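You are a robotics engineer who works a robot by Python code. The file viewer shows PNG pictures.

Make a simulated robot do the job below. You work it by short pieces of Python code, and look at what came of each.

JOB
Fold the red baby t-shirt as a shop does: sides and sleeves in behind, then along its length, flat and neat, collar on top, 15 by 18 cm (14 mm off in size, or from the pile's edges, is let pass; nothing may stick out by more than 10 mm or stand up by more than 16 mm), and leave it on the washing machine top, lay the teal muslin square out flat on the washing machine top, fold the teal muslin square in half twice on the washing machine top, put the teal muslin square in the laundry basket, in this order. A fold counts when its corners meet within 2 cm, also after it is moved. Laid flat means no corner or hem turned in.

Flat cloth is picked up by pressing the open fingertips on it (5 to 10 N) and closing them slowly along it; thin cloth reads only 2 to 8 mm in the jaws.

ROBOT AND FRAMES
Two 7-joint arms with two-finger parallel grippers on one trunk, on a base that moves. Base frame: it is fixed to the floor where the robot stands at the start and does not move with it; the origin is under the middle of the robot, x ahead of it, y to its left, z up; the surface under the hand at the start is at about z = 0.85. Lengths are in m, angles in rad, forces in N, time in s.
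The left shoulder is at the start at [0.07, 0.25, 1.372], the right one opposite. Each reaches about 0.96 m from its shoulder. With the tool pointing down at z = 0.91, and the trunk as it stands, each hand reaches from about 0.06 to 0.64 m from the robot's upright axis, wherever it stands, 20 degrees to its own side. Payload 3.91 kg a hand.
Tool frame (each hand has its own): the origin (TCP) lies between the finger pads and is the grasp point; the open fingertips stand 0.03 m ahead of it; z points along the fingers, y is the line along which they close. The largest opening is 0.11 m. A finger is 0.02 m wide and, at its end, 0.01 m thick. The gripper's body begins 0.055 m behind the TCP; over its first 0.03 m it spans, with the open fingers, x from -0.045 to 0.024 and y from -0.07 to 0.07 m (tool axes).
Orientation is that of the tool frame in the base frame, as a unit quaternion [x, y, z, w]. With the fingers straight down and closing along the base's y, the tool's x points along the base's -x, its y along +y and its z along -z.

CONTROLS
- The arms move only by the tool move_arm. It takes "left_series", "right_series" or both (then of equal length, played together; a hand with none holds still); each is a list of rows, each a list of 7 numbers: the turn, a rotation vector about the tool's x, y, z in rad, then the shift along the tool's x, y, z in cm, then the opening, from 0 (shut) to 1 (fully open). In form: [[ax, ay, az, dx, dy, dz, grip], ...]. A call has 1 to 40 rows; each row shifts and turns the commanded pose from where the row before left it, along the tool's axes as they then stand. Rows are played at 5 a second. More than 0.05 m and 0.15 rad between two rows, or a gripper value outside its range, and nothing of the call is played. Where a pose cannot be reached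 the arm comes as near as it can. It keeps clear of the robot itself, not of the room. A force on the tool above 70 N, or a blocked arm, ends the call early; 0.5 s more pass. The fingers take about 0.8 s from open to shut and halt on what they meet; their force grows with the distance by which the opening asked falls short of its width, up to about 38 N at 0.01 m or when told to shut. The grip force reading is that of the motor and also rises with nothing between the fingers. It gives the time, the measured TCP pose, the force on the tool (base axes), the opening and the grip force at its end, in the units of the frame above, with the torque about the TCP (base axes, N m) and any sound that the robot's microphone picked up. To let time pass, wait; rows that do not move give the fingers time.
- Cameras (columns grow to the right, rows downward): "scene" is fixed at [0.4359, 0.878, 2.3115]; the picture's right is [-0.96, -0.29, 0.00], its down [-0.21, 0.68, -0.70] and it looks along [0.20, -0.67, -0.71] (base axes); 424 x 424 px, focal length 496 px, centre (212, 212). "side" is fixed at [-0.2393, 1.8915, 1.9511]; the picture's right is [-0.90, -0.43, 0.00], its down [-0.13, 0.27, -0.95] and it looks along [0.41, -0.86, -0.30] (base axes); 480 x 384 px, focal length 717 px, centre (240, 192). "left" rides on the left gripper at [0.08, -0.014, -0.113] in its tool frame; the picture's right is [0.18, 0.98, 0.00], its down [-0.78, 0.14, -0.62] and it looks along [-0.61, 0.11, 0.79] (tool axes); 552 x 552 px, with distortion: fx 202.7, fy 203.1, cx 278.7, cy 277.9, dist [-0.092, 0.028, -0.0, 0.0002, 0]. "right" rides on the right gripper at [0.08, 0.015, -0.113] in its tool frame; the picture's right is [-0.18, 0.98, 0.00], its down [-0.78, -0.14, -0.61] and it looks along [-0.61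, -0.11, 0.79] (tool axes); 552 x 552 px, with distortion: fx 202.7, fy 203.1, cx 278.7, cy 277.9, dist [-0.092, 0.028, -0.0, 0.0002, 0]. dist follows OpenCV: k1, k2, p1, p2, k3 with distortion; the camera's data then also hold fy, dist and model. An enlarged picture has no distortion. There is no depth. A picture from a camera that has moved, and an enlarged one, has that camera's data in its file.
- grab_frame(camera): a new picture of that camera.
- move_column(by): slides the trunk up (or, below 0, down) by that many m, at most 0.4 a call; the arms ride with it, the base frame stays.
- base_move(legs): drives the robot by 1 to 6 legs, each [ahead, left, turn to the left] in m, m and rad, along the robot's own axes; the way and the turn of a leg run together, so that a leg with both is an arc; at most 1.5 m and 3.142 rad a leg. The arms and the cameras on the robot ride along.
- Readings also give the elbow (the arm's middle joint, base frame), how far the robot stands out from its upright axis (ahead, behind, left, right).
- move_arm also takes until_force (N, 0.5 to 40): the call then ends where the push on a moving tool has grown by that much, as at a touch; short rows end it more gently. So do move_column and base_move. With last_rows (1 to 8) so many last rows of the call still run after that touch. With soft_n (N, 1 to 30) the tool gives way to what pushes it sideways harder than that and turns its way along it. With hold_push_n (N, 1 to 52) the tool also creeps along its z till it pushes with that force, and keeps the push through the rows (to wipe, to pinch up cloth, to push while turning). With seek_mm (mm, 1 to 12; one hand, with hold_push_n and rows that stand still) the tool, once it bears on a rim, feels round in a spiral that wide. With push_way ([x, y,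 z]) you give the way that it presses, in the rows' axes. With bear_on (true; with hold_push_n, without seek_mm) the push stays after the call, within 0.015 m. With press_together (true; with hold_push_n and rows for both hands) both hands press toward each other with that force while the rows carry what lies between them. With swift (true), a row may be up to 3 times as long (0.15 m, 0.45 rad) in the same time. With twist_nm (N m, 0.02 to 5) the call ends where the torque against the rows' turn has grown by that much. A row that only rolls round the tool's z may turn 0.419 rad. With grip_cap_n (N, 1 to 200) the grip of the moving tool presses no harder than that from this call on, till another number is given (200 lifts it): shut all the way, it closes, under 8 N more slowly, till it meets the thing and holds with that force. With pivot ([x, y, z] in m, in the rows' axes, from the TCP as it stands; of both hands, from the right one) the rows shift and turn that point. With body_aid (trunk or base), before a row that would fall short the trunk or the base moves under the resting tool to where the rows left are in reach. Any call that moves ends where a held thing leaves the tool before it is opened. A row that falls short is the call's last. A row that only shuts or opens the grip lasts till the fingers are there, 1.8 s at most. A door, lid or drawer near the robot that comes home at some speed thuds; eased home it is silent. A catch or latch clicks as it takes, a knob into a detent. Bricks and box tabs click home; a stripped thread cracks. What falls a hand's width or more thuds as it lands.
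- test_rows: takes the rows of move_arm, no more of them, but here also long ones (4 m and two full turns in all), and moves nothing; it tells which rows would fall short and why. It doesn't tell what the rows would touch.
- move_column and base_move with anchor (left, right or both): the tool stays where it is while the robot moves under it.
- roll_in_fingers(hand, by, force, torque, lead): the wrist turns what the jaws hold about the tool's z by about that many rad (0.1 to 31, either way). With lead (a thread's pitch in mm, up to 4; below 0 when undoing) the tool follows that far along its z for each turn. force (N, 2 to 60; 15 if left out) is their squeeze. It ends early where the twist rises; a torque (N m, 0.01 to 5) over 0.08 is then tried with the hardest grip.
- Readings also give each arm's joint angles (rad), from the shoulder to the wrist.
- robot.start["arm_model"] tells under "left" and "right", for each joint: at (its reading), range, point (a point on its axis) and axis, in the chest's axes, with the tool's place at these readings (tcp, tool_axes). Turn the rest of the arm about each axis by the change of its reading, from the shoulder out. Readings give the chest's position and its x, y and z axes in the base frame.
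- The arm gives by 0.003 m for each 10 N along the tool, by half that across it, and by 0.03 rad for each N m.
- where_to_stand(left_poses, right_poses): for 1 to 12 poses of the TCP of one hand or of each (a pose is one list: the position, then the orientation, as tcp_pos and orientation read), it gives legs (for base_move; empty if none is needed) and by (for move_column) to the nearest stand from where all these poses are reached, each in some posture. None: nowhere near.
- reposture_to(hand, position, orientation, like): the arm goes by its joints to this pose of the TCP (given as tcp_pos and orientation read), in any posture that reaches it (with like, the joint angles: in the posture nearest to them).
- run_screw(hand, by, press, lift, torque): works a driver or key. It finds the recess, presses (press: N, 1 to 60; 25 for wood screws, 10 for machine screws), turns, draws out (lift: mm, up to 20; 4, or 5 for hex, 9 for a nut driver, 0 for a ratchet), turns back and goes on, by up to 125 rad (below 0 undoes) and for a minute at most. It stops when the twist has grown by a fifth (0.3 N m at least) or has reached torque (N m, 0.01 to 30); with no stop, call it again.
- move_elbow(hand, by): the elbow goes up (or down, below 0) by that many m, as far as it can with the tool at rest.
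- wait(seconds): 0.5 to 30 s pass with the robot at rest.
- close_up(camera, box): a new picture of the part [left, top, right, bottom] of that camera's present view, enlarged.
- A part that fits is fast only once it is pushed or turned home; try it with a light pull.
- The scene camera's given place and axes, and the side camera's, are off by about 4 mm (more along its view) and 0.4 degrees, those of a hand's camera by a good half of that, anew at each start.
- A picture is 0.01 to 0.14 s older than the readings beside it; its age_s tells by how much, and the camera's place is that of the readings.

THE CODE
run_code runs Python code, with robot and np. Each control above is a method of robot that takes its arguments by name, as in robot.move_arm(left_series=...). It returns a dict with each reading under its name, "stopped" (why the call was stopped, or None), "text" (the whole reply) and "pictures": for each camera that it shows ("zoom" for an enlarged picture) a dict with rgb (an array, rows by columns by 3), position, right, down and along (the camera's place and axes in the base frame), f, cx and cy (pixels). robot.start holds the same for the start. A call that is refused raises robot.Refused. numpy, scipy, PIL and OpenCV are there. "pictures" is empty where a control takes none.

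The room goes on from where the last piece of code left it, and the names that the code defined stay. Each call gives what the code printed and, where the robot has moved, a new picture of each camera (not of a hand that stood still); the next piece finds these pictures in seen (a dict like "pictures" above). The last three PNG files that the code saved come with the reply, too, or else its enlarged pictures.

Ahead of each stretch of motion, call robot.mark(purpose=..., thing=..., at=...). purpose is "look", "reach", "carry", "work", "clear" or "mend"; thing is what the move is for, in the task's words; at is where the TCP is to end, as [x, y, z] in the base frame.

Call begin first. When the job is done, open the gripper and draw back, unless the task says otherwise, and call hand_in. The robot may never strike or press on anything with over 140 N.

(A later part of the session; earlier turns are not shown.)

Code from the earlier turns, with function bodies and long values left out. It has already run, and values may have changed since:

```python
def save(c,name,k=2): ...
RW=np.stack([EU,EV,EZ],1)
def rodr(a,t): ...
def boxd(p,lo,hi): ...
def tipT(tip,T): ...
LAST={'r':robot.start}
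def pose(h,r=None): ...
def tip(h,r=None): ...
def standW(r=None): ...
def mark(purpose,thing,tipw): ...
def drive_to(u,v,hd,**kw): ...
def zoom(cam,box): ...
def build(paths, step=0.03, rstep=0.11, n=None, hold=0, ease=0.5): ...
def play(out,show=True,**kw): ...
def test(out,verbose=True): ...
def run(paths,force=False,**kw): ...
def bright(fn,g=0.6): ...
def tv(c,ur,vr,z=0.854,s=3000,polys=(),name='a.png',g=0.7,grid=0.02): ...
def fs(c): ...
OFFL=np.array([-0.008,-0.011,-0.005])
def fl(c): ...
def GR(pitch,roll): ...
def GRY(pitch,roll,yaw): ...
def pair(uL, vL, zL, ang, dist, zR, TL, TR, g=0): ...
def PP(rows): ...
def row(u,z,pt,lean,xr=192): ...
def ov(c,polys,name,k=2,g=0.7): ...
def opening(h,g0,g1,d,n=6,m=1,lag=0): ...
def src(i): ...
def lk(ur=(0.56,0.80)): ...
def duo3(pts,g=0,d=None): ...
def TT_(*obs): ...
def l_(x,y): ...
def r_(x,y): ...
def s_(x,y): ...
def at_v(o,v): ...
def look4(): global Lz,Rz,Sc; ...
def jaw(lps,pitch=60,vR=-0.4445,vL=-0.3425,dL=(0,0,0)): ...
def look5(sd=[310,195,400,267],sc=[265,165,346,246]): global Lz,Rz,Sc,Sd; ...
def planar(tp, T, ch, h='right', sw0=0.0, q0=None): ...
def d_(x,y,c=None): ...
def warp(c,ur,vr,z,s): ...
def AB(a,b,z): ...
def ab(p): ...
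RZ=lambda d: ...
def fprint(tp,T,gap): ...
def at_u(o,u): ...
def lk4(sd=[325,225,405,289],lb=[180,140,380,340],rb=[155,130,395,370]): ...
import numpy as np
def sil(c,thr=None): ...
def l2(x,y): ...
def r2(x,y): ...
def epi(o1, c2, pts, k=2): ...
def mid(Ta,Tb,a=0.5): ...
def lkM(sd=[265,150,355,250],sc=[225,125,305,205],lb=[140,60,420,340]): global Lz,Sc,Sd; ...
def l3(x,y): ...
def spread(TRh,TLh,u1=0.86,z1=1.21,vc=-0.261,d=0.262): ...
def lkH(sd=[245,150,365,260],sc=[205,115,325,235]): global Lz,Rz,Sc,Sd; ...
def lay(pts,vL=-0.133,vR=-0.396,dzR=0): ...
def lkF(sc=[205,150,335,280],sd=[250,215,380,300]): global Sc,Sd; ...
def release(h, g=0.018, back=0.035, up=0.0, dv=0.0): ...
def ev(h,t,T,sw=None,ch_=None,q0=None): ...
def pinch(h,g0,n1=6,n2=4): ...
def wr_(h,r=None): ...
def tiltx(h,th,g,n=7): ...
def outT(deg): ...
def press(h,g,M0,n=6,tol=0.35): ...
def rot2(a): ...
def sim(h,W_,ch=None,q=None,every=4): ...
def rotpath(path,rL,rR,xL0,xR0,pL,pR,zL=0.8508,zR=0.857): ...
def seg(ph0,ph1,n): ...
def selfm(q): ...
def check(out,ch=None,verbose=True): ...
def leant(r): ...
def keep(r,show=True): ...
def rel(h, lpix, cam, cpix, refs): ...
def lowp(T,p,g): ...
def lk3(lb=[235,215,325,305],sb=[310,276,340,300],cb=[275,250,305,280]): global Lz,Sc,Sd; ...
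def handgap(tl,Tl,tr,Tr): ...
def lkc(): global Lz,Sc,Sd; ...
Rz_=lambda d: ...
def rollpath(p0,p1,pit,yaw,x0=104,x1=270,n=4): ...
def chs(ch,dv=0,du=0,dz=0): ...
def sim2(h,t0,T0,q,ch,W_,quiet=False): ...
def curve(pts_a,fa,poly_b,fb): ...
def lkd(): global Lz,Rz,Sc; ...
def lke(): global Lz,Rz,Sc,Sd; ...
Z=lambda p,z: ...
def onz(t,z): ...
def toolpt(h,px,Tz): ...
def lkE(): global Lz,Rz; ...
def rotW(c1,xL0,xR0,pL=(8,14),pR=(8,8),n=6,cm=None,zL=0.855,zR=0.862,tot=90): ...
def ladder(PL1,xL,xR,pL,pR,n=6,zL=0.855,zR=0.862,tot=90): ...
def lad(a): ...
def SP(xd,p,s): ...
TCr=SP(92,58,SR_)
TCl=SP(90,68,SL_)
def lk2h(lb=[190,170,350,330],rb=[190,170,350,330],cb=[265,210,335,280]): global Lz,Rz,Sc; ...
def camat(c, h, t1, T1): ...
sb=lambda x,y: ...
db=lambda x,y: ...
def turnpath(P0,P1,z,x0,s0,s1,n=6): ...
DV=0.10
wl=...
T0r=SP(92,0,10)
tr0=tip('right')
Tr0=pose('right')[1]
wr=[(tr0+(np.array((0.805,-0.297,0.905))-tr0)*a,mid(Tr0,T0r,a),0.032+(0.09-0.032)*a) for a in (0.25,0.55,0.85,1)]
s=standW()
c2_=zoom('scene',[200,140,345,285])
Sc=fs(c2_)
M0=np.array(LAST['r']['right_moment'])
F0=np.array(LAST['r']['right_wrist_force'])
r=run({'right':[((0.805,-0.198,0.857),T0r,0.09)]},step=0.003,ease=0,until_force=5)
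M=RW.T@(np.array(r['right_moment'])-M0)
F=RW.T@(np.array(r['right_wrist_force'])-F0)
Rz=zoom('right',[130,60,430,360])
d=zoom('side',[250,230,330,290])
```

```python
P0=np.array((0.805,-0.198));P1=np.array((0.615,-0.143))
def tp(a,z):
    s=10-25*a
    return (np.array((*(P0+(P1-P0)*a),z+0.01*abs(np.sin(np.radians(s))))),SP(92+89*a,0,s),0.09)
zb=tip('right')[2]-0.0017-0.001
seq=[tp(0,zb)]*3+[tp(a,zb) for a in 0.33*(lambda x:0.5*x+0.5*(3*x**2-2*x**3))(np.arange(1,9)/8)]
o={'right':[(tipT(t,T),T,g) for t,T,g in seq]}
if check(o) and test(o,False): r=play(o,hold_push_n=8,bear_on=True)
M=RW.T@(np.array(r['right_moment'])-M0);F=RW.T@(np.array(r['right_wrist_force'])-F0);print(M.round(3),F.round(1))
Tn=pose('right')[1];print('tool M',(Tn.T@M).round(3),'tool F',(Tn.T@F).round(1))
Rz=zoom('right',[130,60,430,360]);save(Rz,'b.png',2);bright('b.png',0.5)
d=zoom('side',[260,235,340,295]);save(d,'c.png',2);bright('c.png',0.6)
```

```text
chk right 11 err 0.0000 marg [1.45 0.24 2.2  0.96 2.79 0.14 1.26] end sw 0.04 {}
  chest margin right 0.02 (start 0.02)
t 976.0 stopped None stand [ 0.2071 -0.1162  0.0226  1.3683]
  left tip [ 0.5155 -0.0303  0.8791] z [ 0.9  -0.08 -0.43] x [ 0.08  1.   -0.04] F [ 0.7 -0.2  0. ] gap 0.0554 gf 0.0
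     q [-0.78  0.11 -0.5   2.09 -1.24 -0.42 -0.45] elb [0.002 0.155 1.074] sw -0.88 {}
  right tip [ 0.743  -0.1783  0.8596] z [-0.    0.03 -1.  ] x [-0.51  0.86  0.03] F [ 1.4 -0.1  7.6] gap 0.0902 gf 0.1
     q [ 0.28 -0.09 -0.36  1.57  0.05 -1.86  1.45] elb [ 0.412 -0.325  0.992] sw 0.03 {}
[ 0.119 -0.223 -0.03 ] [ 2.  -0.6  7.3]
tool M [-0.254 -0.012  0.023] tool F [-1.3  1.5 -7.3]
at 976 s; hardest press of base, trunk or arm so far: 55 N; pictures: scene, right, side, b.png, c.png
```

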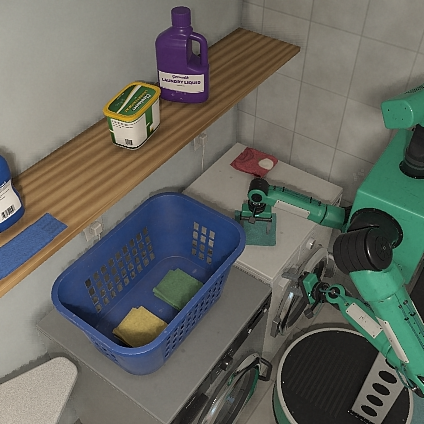

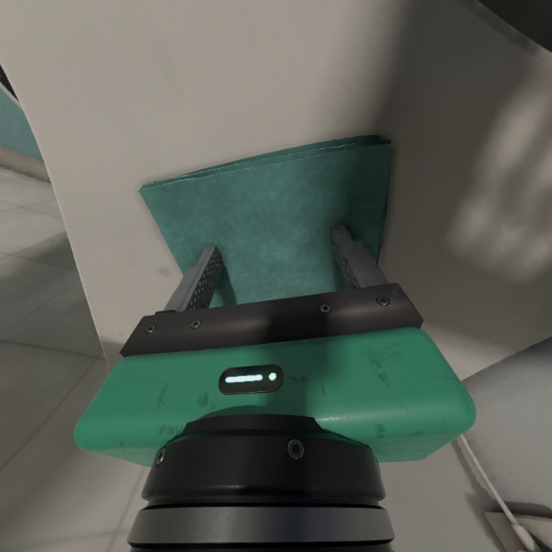

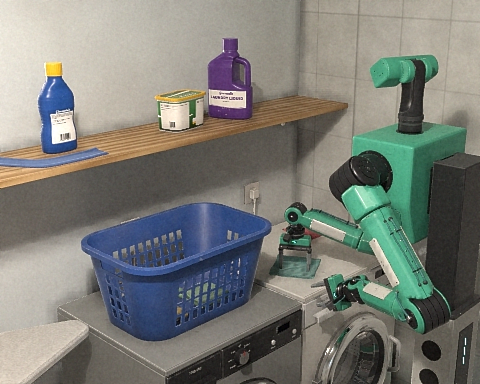

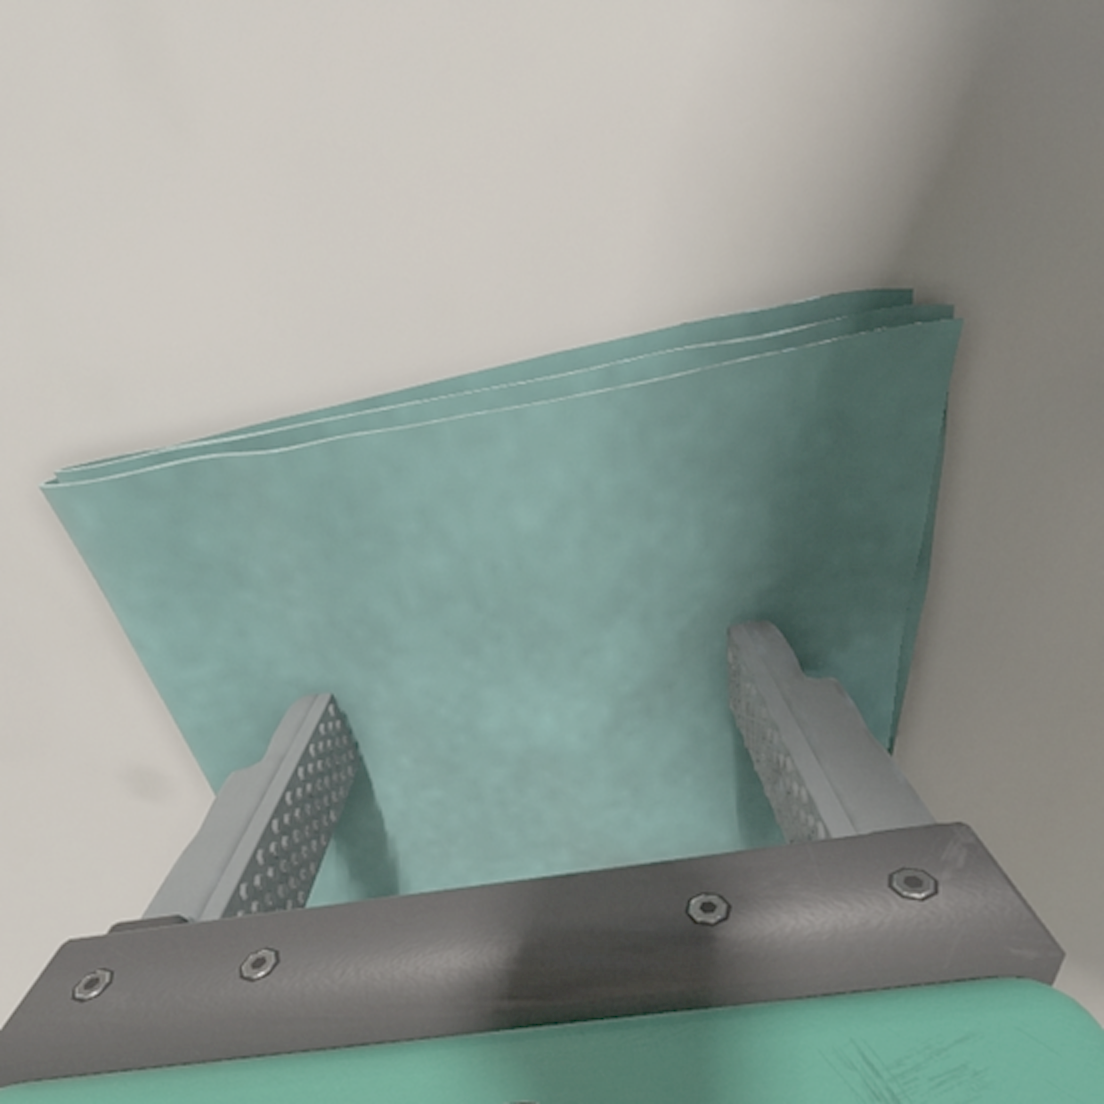

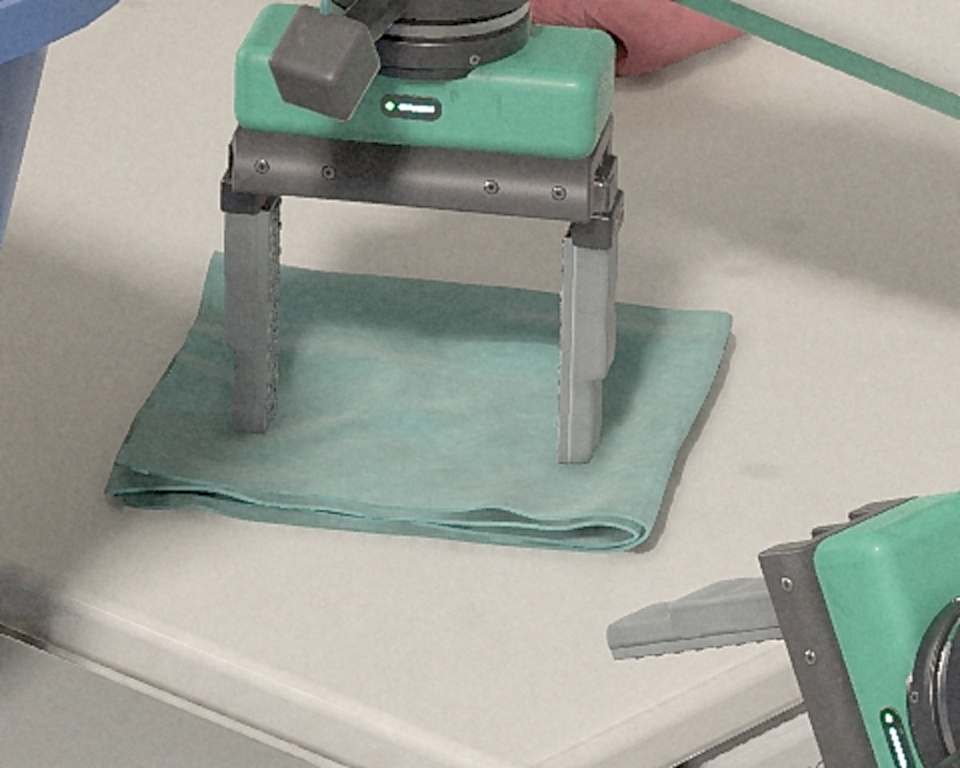

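```python
zb=tip('right')[2]-0.0003
def tp2(a,z,tl=-0.005):
    t,T,g=tp(a,z);return t,T@rodr([1,0,0],tl),g
seq=[tp2(a,zb) for a in 0.33+0.59*(lambda x:0.5*x+0.5*(3*x**2-2*x**3))(np.arange(1,14)/13)]
o={'right':[(tipT(t,T),T,g) for t,T,g in seq]}
if check(o) and test(o,False): r=play(o,hold_push_n=8,bear_on=True)
M=RW.T@(np.array(r['right_moment'])-M0);F=RW.T@(np.array(r['right_wrist_force'])-F0);print(M.round(3),F.round(1))
Tn=pose('right')[1];print('tool M',(Tn.T@M).round(3),'tool F',(Tn.T@F).round(1))
Rz=zoom('right',[110,60,430,380]);save(Rz,'b.png',2);bright('b.png',0.5)
Lz=fl(zoom('left',[215,190,355,330]));save(Lz,'a.png',2);bright('a.png',0.6)
d=zoom('side',[280,255,350,310]);save(d,'c.png',2);bright('c.png',0.6)
```

```text
 chk right 13 err 0.0000 marg [1.3  0.33 1.76 0.6  2.8  0.14 1.59] end sw 0.28 {}
  chest margin right 0.06 (start 0.05)
t 979.0 stopped None stand [ 0.207  -0.1162  0.0226  1.3684]
  left tip [ 0.5151 -0.0305  0.879 ] z [ 0.9  -0.08 -0.43] x [ 0.08  1.   -0.03] F [ 0.2 -0.  -0.1] gap 0.0554 gf 0.1
     q [-0.78  0.11 -0.5   2.09 -1.24 -0.42 -0.45] elb [0.002 0.155 1.074] sw -0.88 {}
  right tip [ 0.6304 -0.1492  0.8614] z [ 0.22 -0.01 -0.98] x [-0.97  0.1  -0.22] F [ 2.  -0.9 12.3] gap 0.0902 gf 0.1
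     q [ 0.13  0.15 -0.79  1.92  0.03 -1.76  0.93] elb [ 0.35  -0.418  0.976] sw 0.26 {}
[ 0.393 -0.066 -0.07 ] [ 2.6 -1.3 12. ]
tool M [-0.373 -0.025  0.155] tool F [ -5.3  -0.9 -11.1]
at 979 s; hardest press of base, trunk or arm so far: 55 N; pictures: scene, right, side, b.png, a.png, c.png
```

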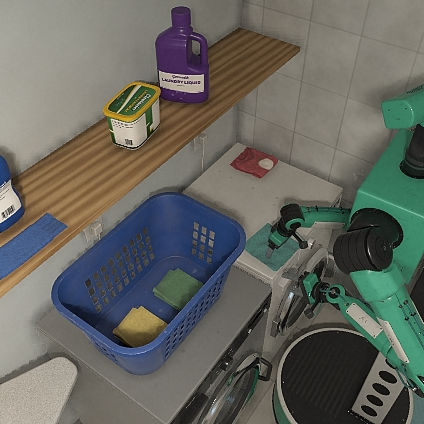

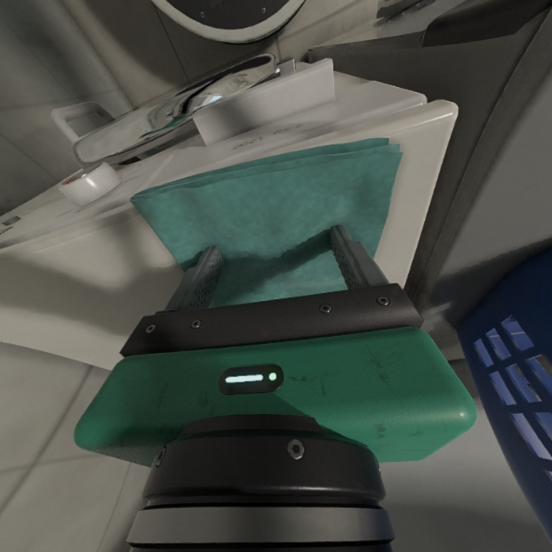

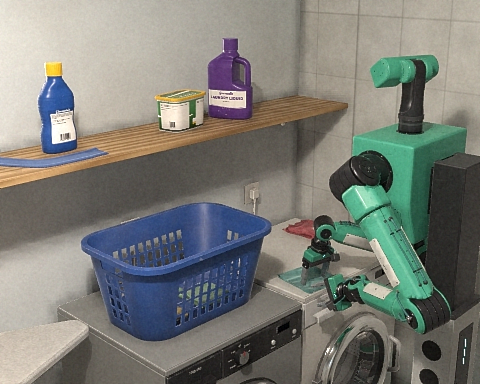

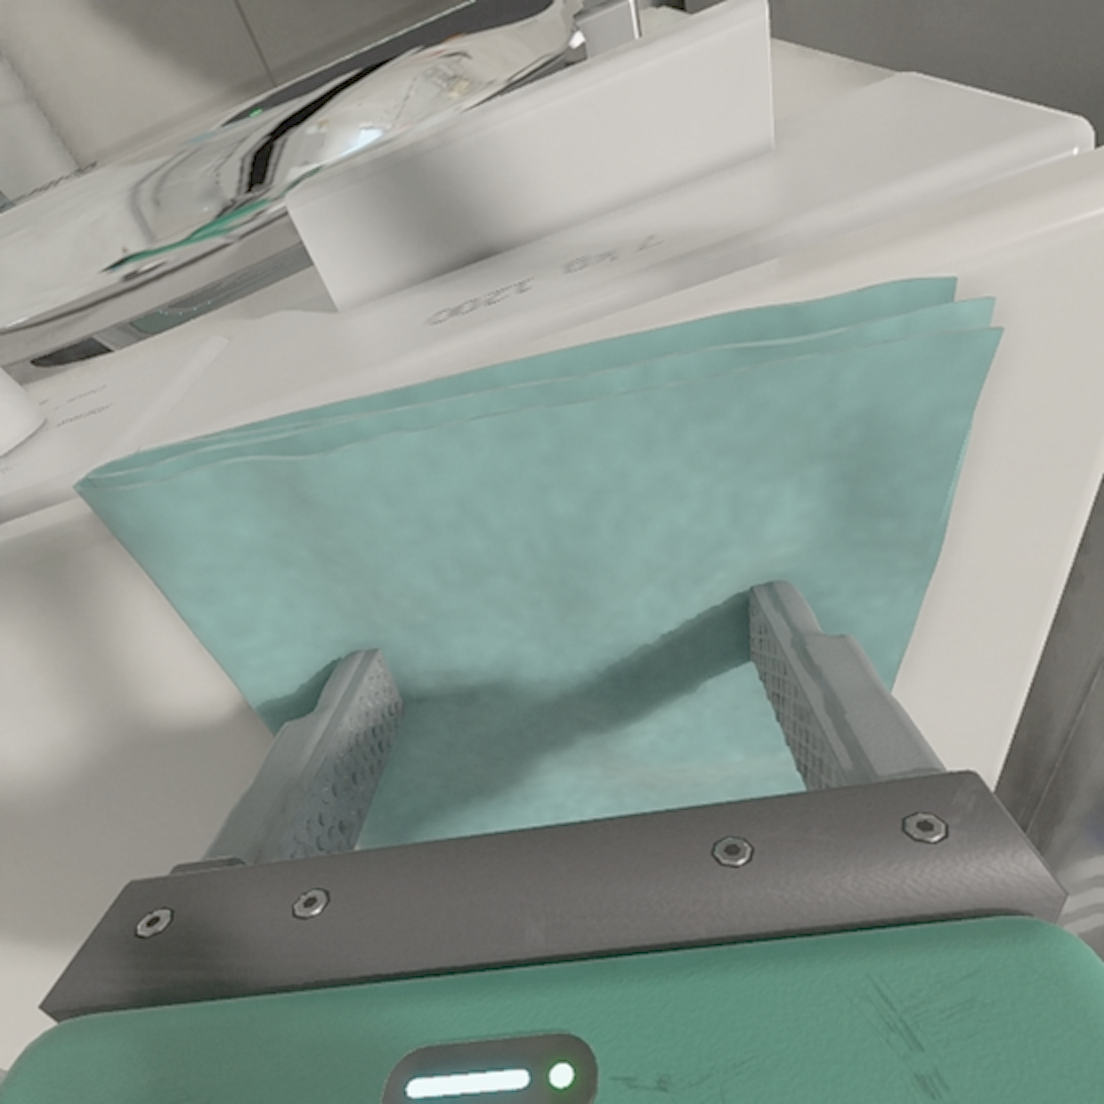

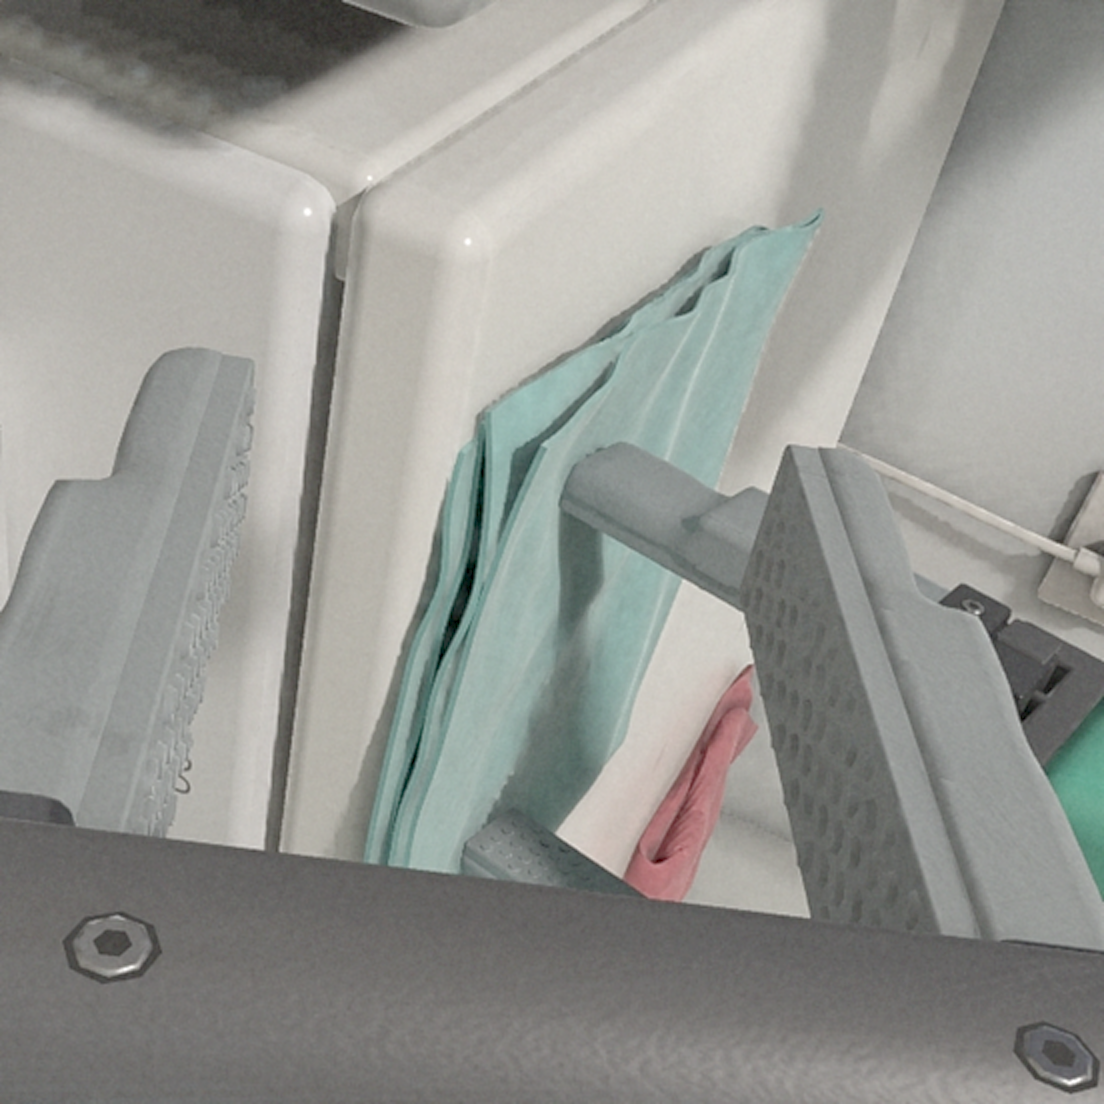

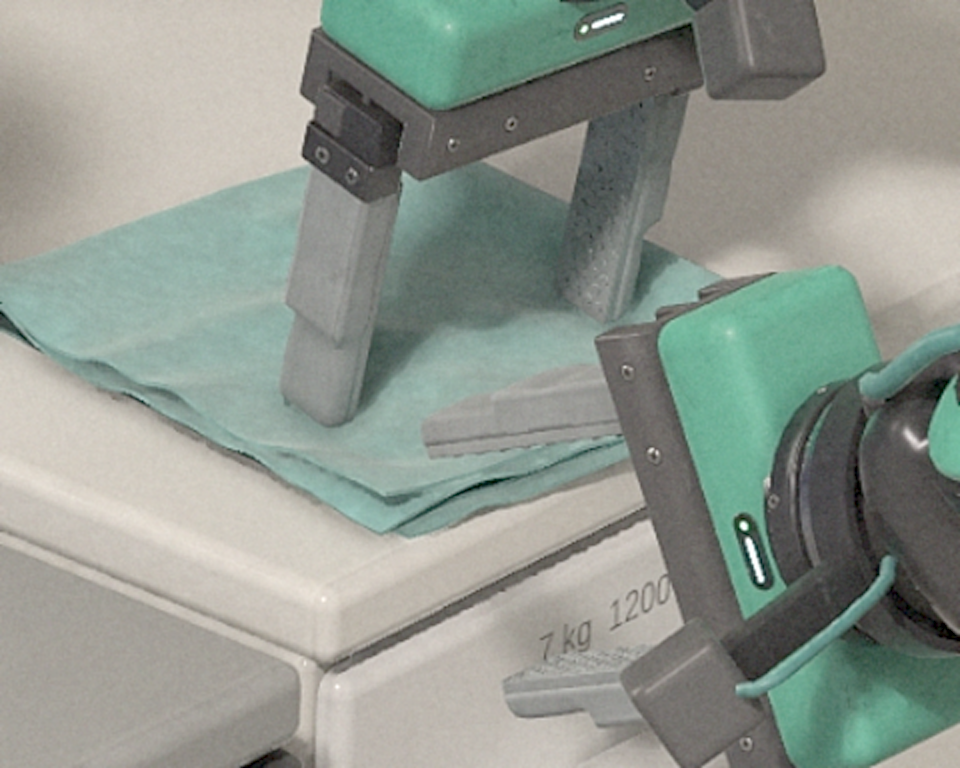

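```python
print('L1',TT_(r2(957,278),l2(459,452)))
print('L3',TT_(r2(995,297),l2(483,420)))
print('L4',TT_(r2(1003,327),l2(543,446)))
for nm,p,z in [('L1',(957,278),0.856),('L3',(995,297),0.859),('L4',(1003,327),0.866),('fold R',(75,487),0.861),('mid bottom',(500,365),0.857),('mid top',(500,413),0.864),('R bottom',(200,430),0.857),('R top',(200,465),0.866)]:
    print(nm,onz(r2(*p),z).round(4))
print('edge',onz(r2(20,522),0.851).round(4),onz(r2(1090,212),0.851).round(4))
print('finger front corners',onz(r2(752,590),0.859).round(4),onz(r2(380,650),0.859).round(4), (tip('right')+Tn@np.array([0.01,0.045,0])).round(4),(tip('right')+Tn@np.array([0.01,-0.045,0])).round(4))
```

```text
L1 (array([ 0.5782, -0.0631,  0.8548]), array([4.4, 4.4]))
L3 (array([ 0.5817, -0.0576,  0.8567]), array([3.7, 3.7]))
L4 (array([ 0.5834, -0.0594,  0.8658]), array([4.4, 4.4]))
L1 [ 0.5741 -0.0673  0.856 ]
L3 [ 0.5776 -0.0619  0.859 ]
L4 [ 0.5795 -0.0633  0.866 ]
fold R [ 0.5588 -0.229   0.861 ]
mid bottom [ 0.5639 -0.1449  0.857 ]
mid top [ 0.5688 -0.1466  0.864 ]
R bottom [ 0.5579 -0.2019  0.857 ]
R top [ 0.5606 -0.2007  0.866 ]
edge [ 0.5645 -0.2548  0.851 ] [ 0.5726 -0.045   0.851 ]
finger front corners [ 0.6252 -0.106   0.859 ] [ 0.6145 -0.1964  0.859 ] [ 0.6254 -0.1034  0.8597] [ 0.6159 -0.1929  0.8588]
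at 979 s; hardest press of base, trunk or arm so far: 55 N; pictures: none, as the robot has not moved
```

```python
t0=tip('right');T0=pose('right')[1]
seq=[(t0+np.array((-0.0255,0.004,0.0004))*a,Rz_(4.2*a)@T0,0.09) for a in (0.12,0.32,0.56,0.78,0.93,1.0)]
o={'right':[(tipT(t,T),T,g) for t,T,g in seq]}
if check(o) and test(o,False): r=play(o,hold_push_n=8,bear_on=True)
Rz=zoom('right',[110,60,430,380]);save(Rz,'b.png',2);bright('b.png',0.5)
Lz=fl(zoom('left',[215,190,355,330]));save(Lz,'a.png',2);bright('a.png',0.6)
c=zoom('scene',[245,215,315,285]);save(c,'c.png',2);bright('c.png',0.6);Sc=fs(c)
```

```text
chk right 6 err 0.0000 marg [1.25 0.56 1.74 0.55 2.83 0.25 2.07] end sw 0.26 {}
t 980.7 stopped None stand [ 0.2071 -0.1162  0.0226  1.3684]
  left tip [ 0.5151 -0.0304  0.879 ] z [ 0.9  -0.08 -0.43] x [ 0.08  1.   -0.03] F [ 0.5 -0.3 -0.1] gap 0.0554 gf 0.1
     q [-0.78  0.11 -0.5   2.09 -1.24 -0.42 -0.45] elb [0.002 0.155 1.074] sw -0.88 {}
  right tip [ 0.6047 -0.1451  0.8614] z [ 0.22  0.   -0.98] x [-0.97  0.03 -0.22] F [ 1.8 -0.2  9.9] gap 0.0902 gf 0.0
     q [ 0.09  0.18 -0.83  1.98  0.02 -1.76  0.91] elb [ 0.336 -0.427  0.975] sw 0.25 {}
at 981 s; hardest press of base, trunk or arm so far: 55 N; pictures: scene, right, side, b.png, a.png, c.png
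```

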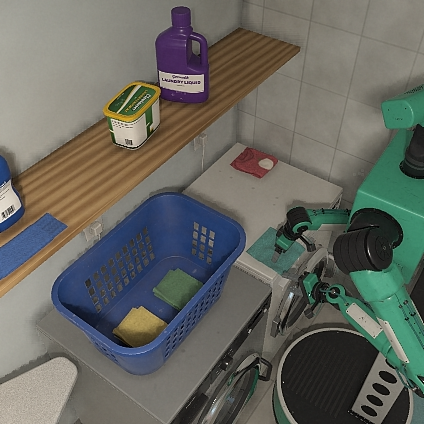

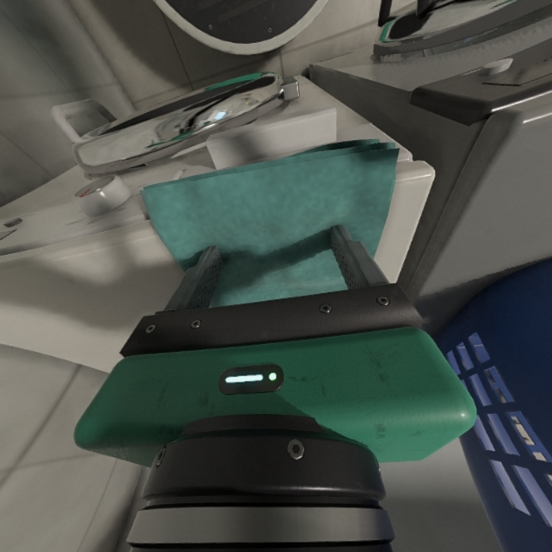

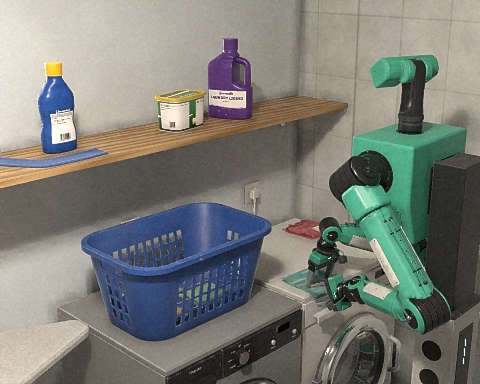

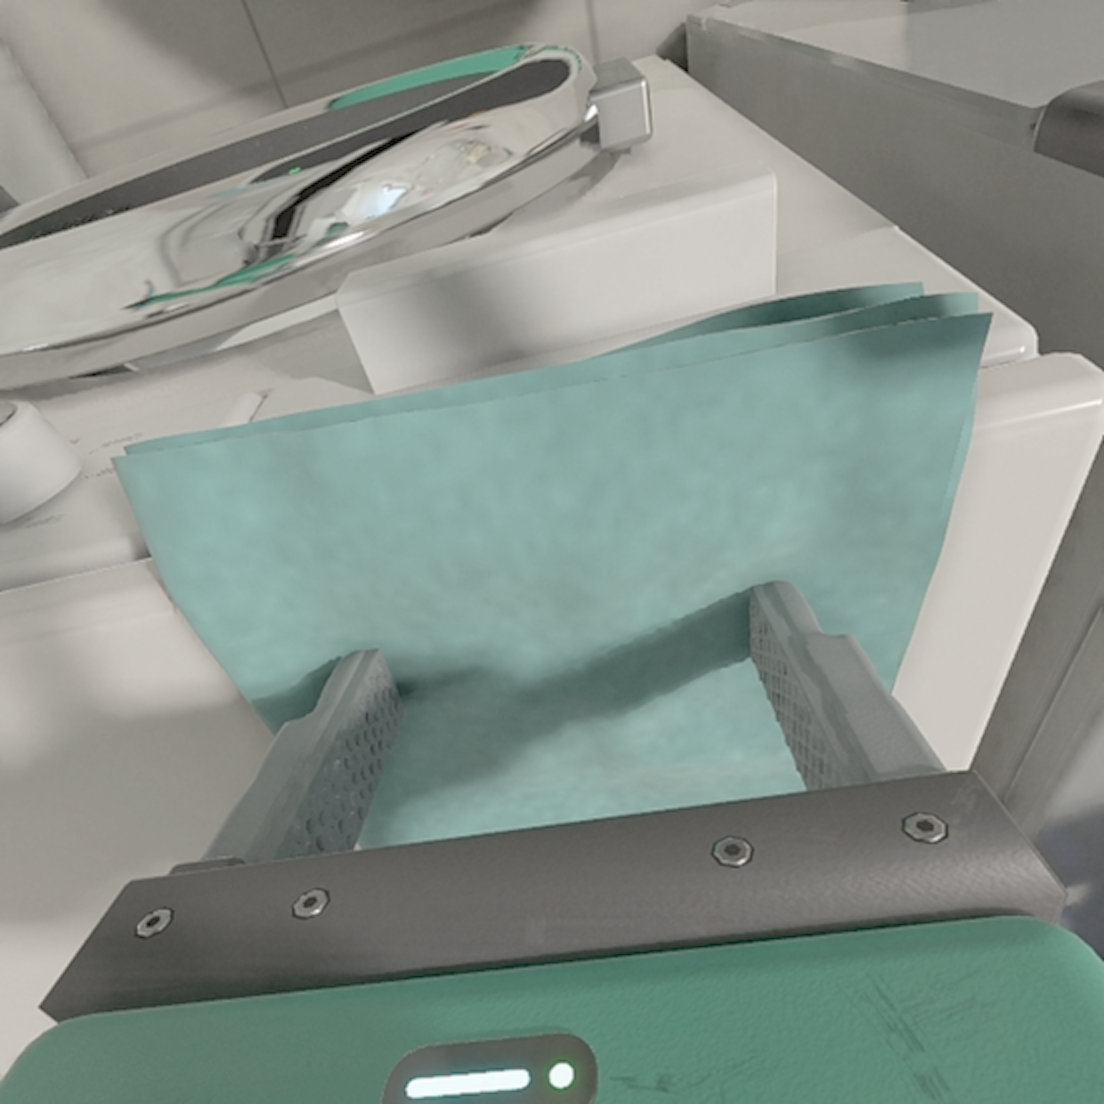

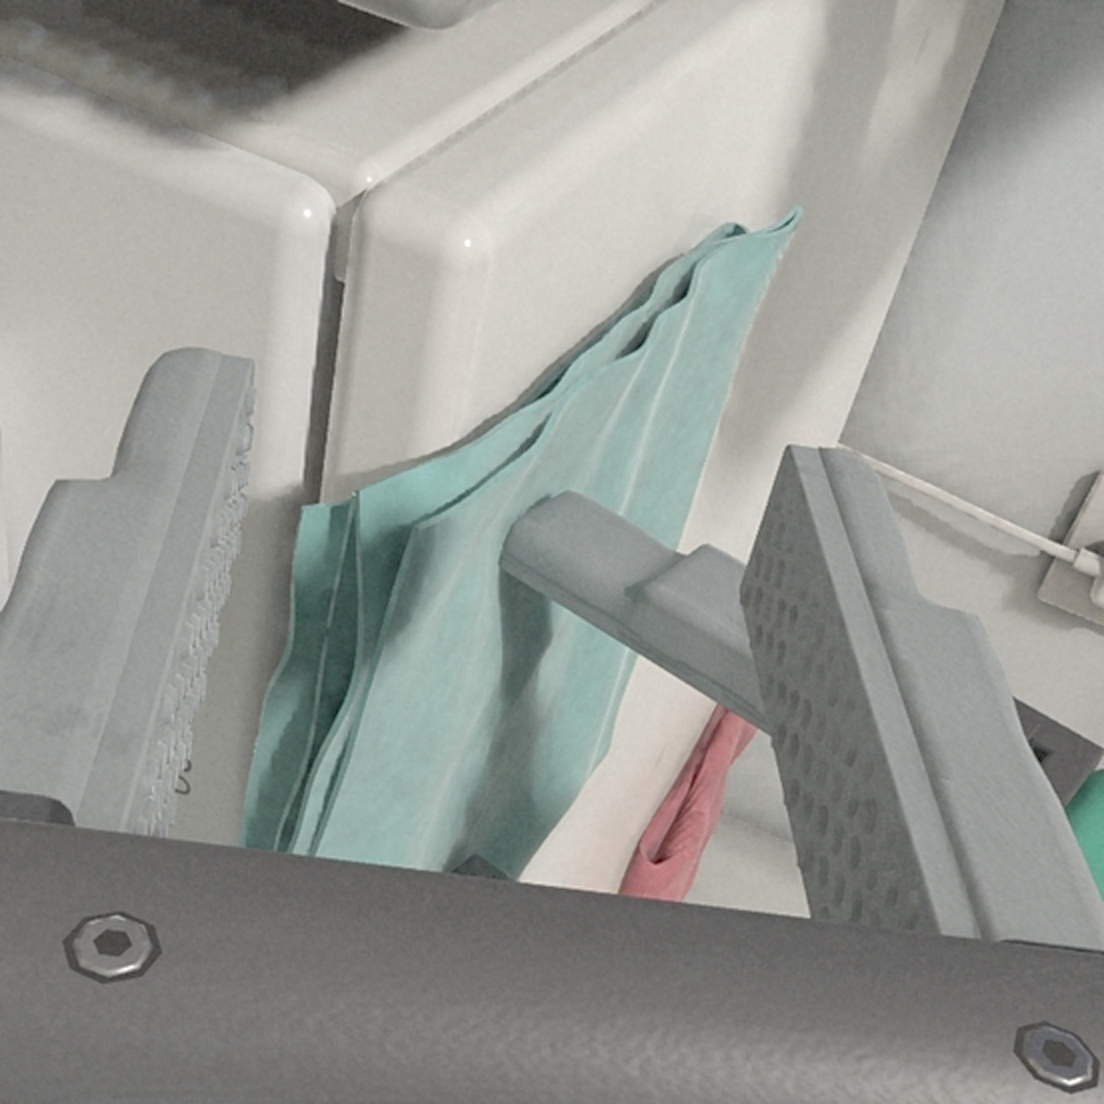

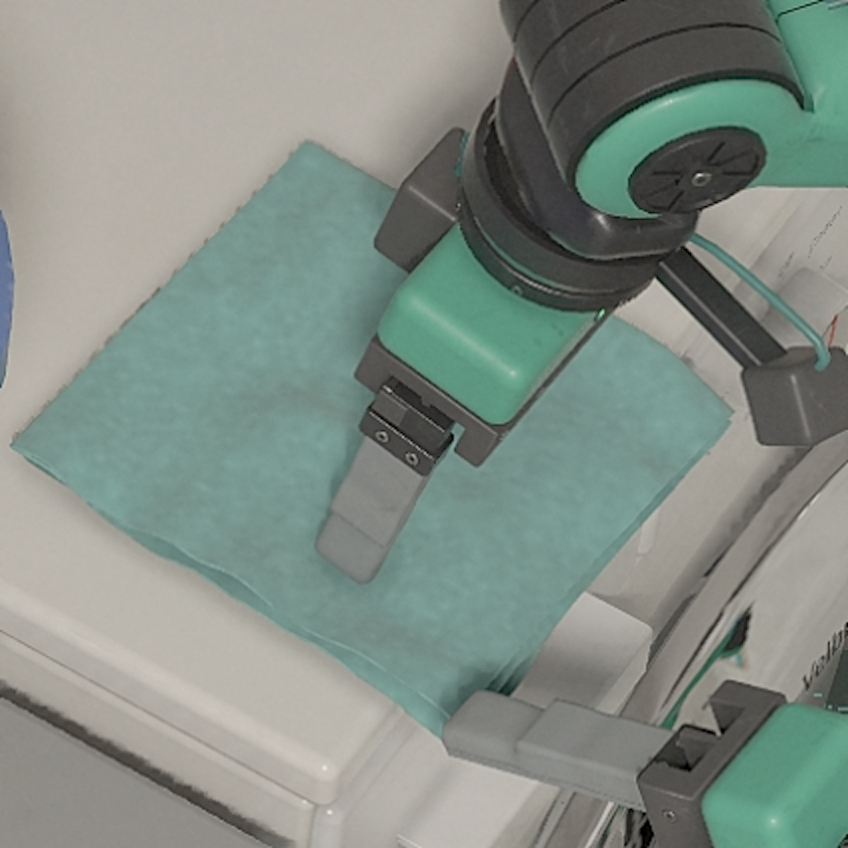

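```python
for nm,a,b in [('L1',(921,283),(302,506)),('L3',(977,294),(357,493)),('L4',(992,314),(413,526))]:
    P,e=TT_(r2(*a),l2(*b));print(nm,P,e,'told',(P+OFFL).round(4))
print('R',TT_(r2(112,459),s_(730,411)))
print('R in',TT_(r2(124,446),s_(726,420)))
# same triangulation on the washer's corner highlight, for reference
print('top corner',TT_(r2(1098,402),l2(467,243)), TT_(l2(467,243),s_(326,767)))
```

```text
L1 [ 0.5514 -0.0639  0.8427] [5. 5.] told [ 0.5434 -0.0749  0.8377]
L3 [ 0.5519 -0.0574  0.851 ] [4.5 4.5] told [ 0.5439 -0.0684  0.846 ]
L4 [ 0.552  -0.0586  0.8601] [4.5 4.5] told [ 0.544  -0.0696  0.8551]
R (array([ 0.5665, -0.2907,  0.7632]), array([1.7, 1.7]))
R in (array([ 0.5631, -0.281 ,  0.7685]), array([0.5, 0.5]))
top corner (array([ 0.5769, -0.028 ,  0.8507]), array([3.6, 3.6])) (array([ 0.5696, -0.0197,  0.8564]), array([1.6, 1.6]))
at 981 s; hardest press of base, trunk or arm so far: 55 N; pictures: none, as the robot has not moved
```

```python
print('R',onz(r2(112,459),0.848).round(4))
Lprev=Lz
t0=tip('right');T0=pose('right')[1];tl0=tip('left');Tl0=pose('left')[1]
endR=lowp(TCr,(0.523,-0.229,0.828),0.060);endL=lowp(TCl,(0.526,-0.083,0.823),0.058)
wr=[(t0+[-0.004,0,0.028],T0,0.09),(np.array((0.575,-0.175,0.918)),SP(150,20,-4),0.075),(np.array((0.540,-0.212,0.905)),SP(112,44,11),0.062),(np.array((0.527,-0.229,0.872)),SP(94,56,17),0.06),endR]
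wl=[(tl0+(endL[0]-tl0)*a,mid(Tl0,TCl,a),0.058) for a in (0.05,0.3,0.6,0.85,1)]
o=build({'left':wl,'right':wr},step=0.025)
mn=9;hg=9
for (pl,Tl,gl),(pr,Tr,gr) in zip(o['left'],o['right']):
    hg=min(hg,handgap(pl+0.03*Tl[:,2],Tl,pr+0.03*Tr[:,2],Tr))
    c=[pr+Tr@np.array([x,s*(gr/2+y),0.03-z]) for x in(-.01,.01) for s in(-1,1) for y in (0,0.012) for z in (0,0.03)]
    dd=boxd(np.array(c),(0.538,-0.235,0.838),(0.72,-0.055,0.866)).min()
    print(round(dd,3),end=' ')
print('handgap',hg);print(check(o),test(o,False))
```

```text
R [ 0.5403 -0.229   0.848 ]
0.006 0.019 0.025 0.031 0.035 0.039 0.041 0.04 0.036 0.032 0.03 0.028 0.026 0.025 0.024 0.022 0.023 0.025 0.026 0.021 0.012 handgap 0.041034900248469314
 chk left 21 err 0.0000 marg [0.38 0.4  2.03 0.43 1.29 1.58 2.54] end sw -0.89 {}
 chk right 21 err 0.0000 marg [0.43 0.56 1.74 0.18 2.47 0.17 0.91] end sw -0.26 {'wall': 0.062}
True True
at 981 s; hardest press of base, trunk or arm so far: 55 N; pictures: scene, side
```

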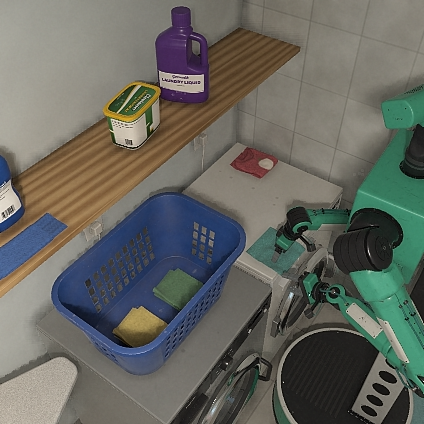

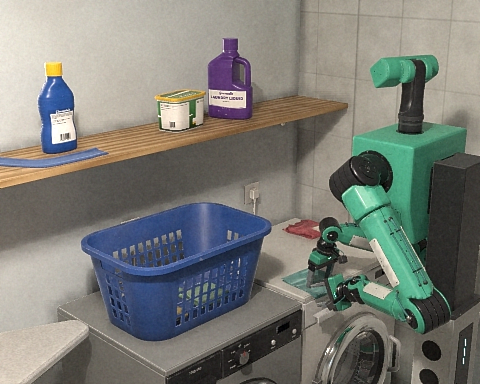

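```python
mark('reach','near corners of the folded teal muslin square',(0.537,-0.155,0.85))
r=play(o)
lk2h(cb=[250,220,320,290])
```

```text
t 986.1 stopped None stand [ 0.207  -0.1162  0.0226  1.3689]
  left tip [ 0.5384 -0.0826  0.8492] z [ 0.92 -0.08 -0.38] x [ 0.08  1.   -0.03] F [ 0.1 -0.3 -0.3] gap 0.0583 gf 0.0
     q [-0.7  -0.02 -0.52  1.9  -1.58 -0.39 -0.18] elb [0.028 0.106 1.052] sw -0.91 {}
  right tip [ 0.5387 -0.2288  0.8492] z [ 0.79  0.31 -0.52] x [-0.28  0.95  0.13] F [ 0.2 -1.6  0.1] gap 0.0603 gf 0.0
     q [-0.69  0.27 -0.41  2.1  -0.43 -0.37  2.14] elb [ 0.054 -0.477  1.059] sw -0.25 {'wall': 0.073}
at 986 s; hardest press of base, trunk or arm so far: 55 N; pictures: scene, right, left, side, a.png, b.png, c.png
```

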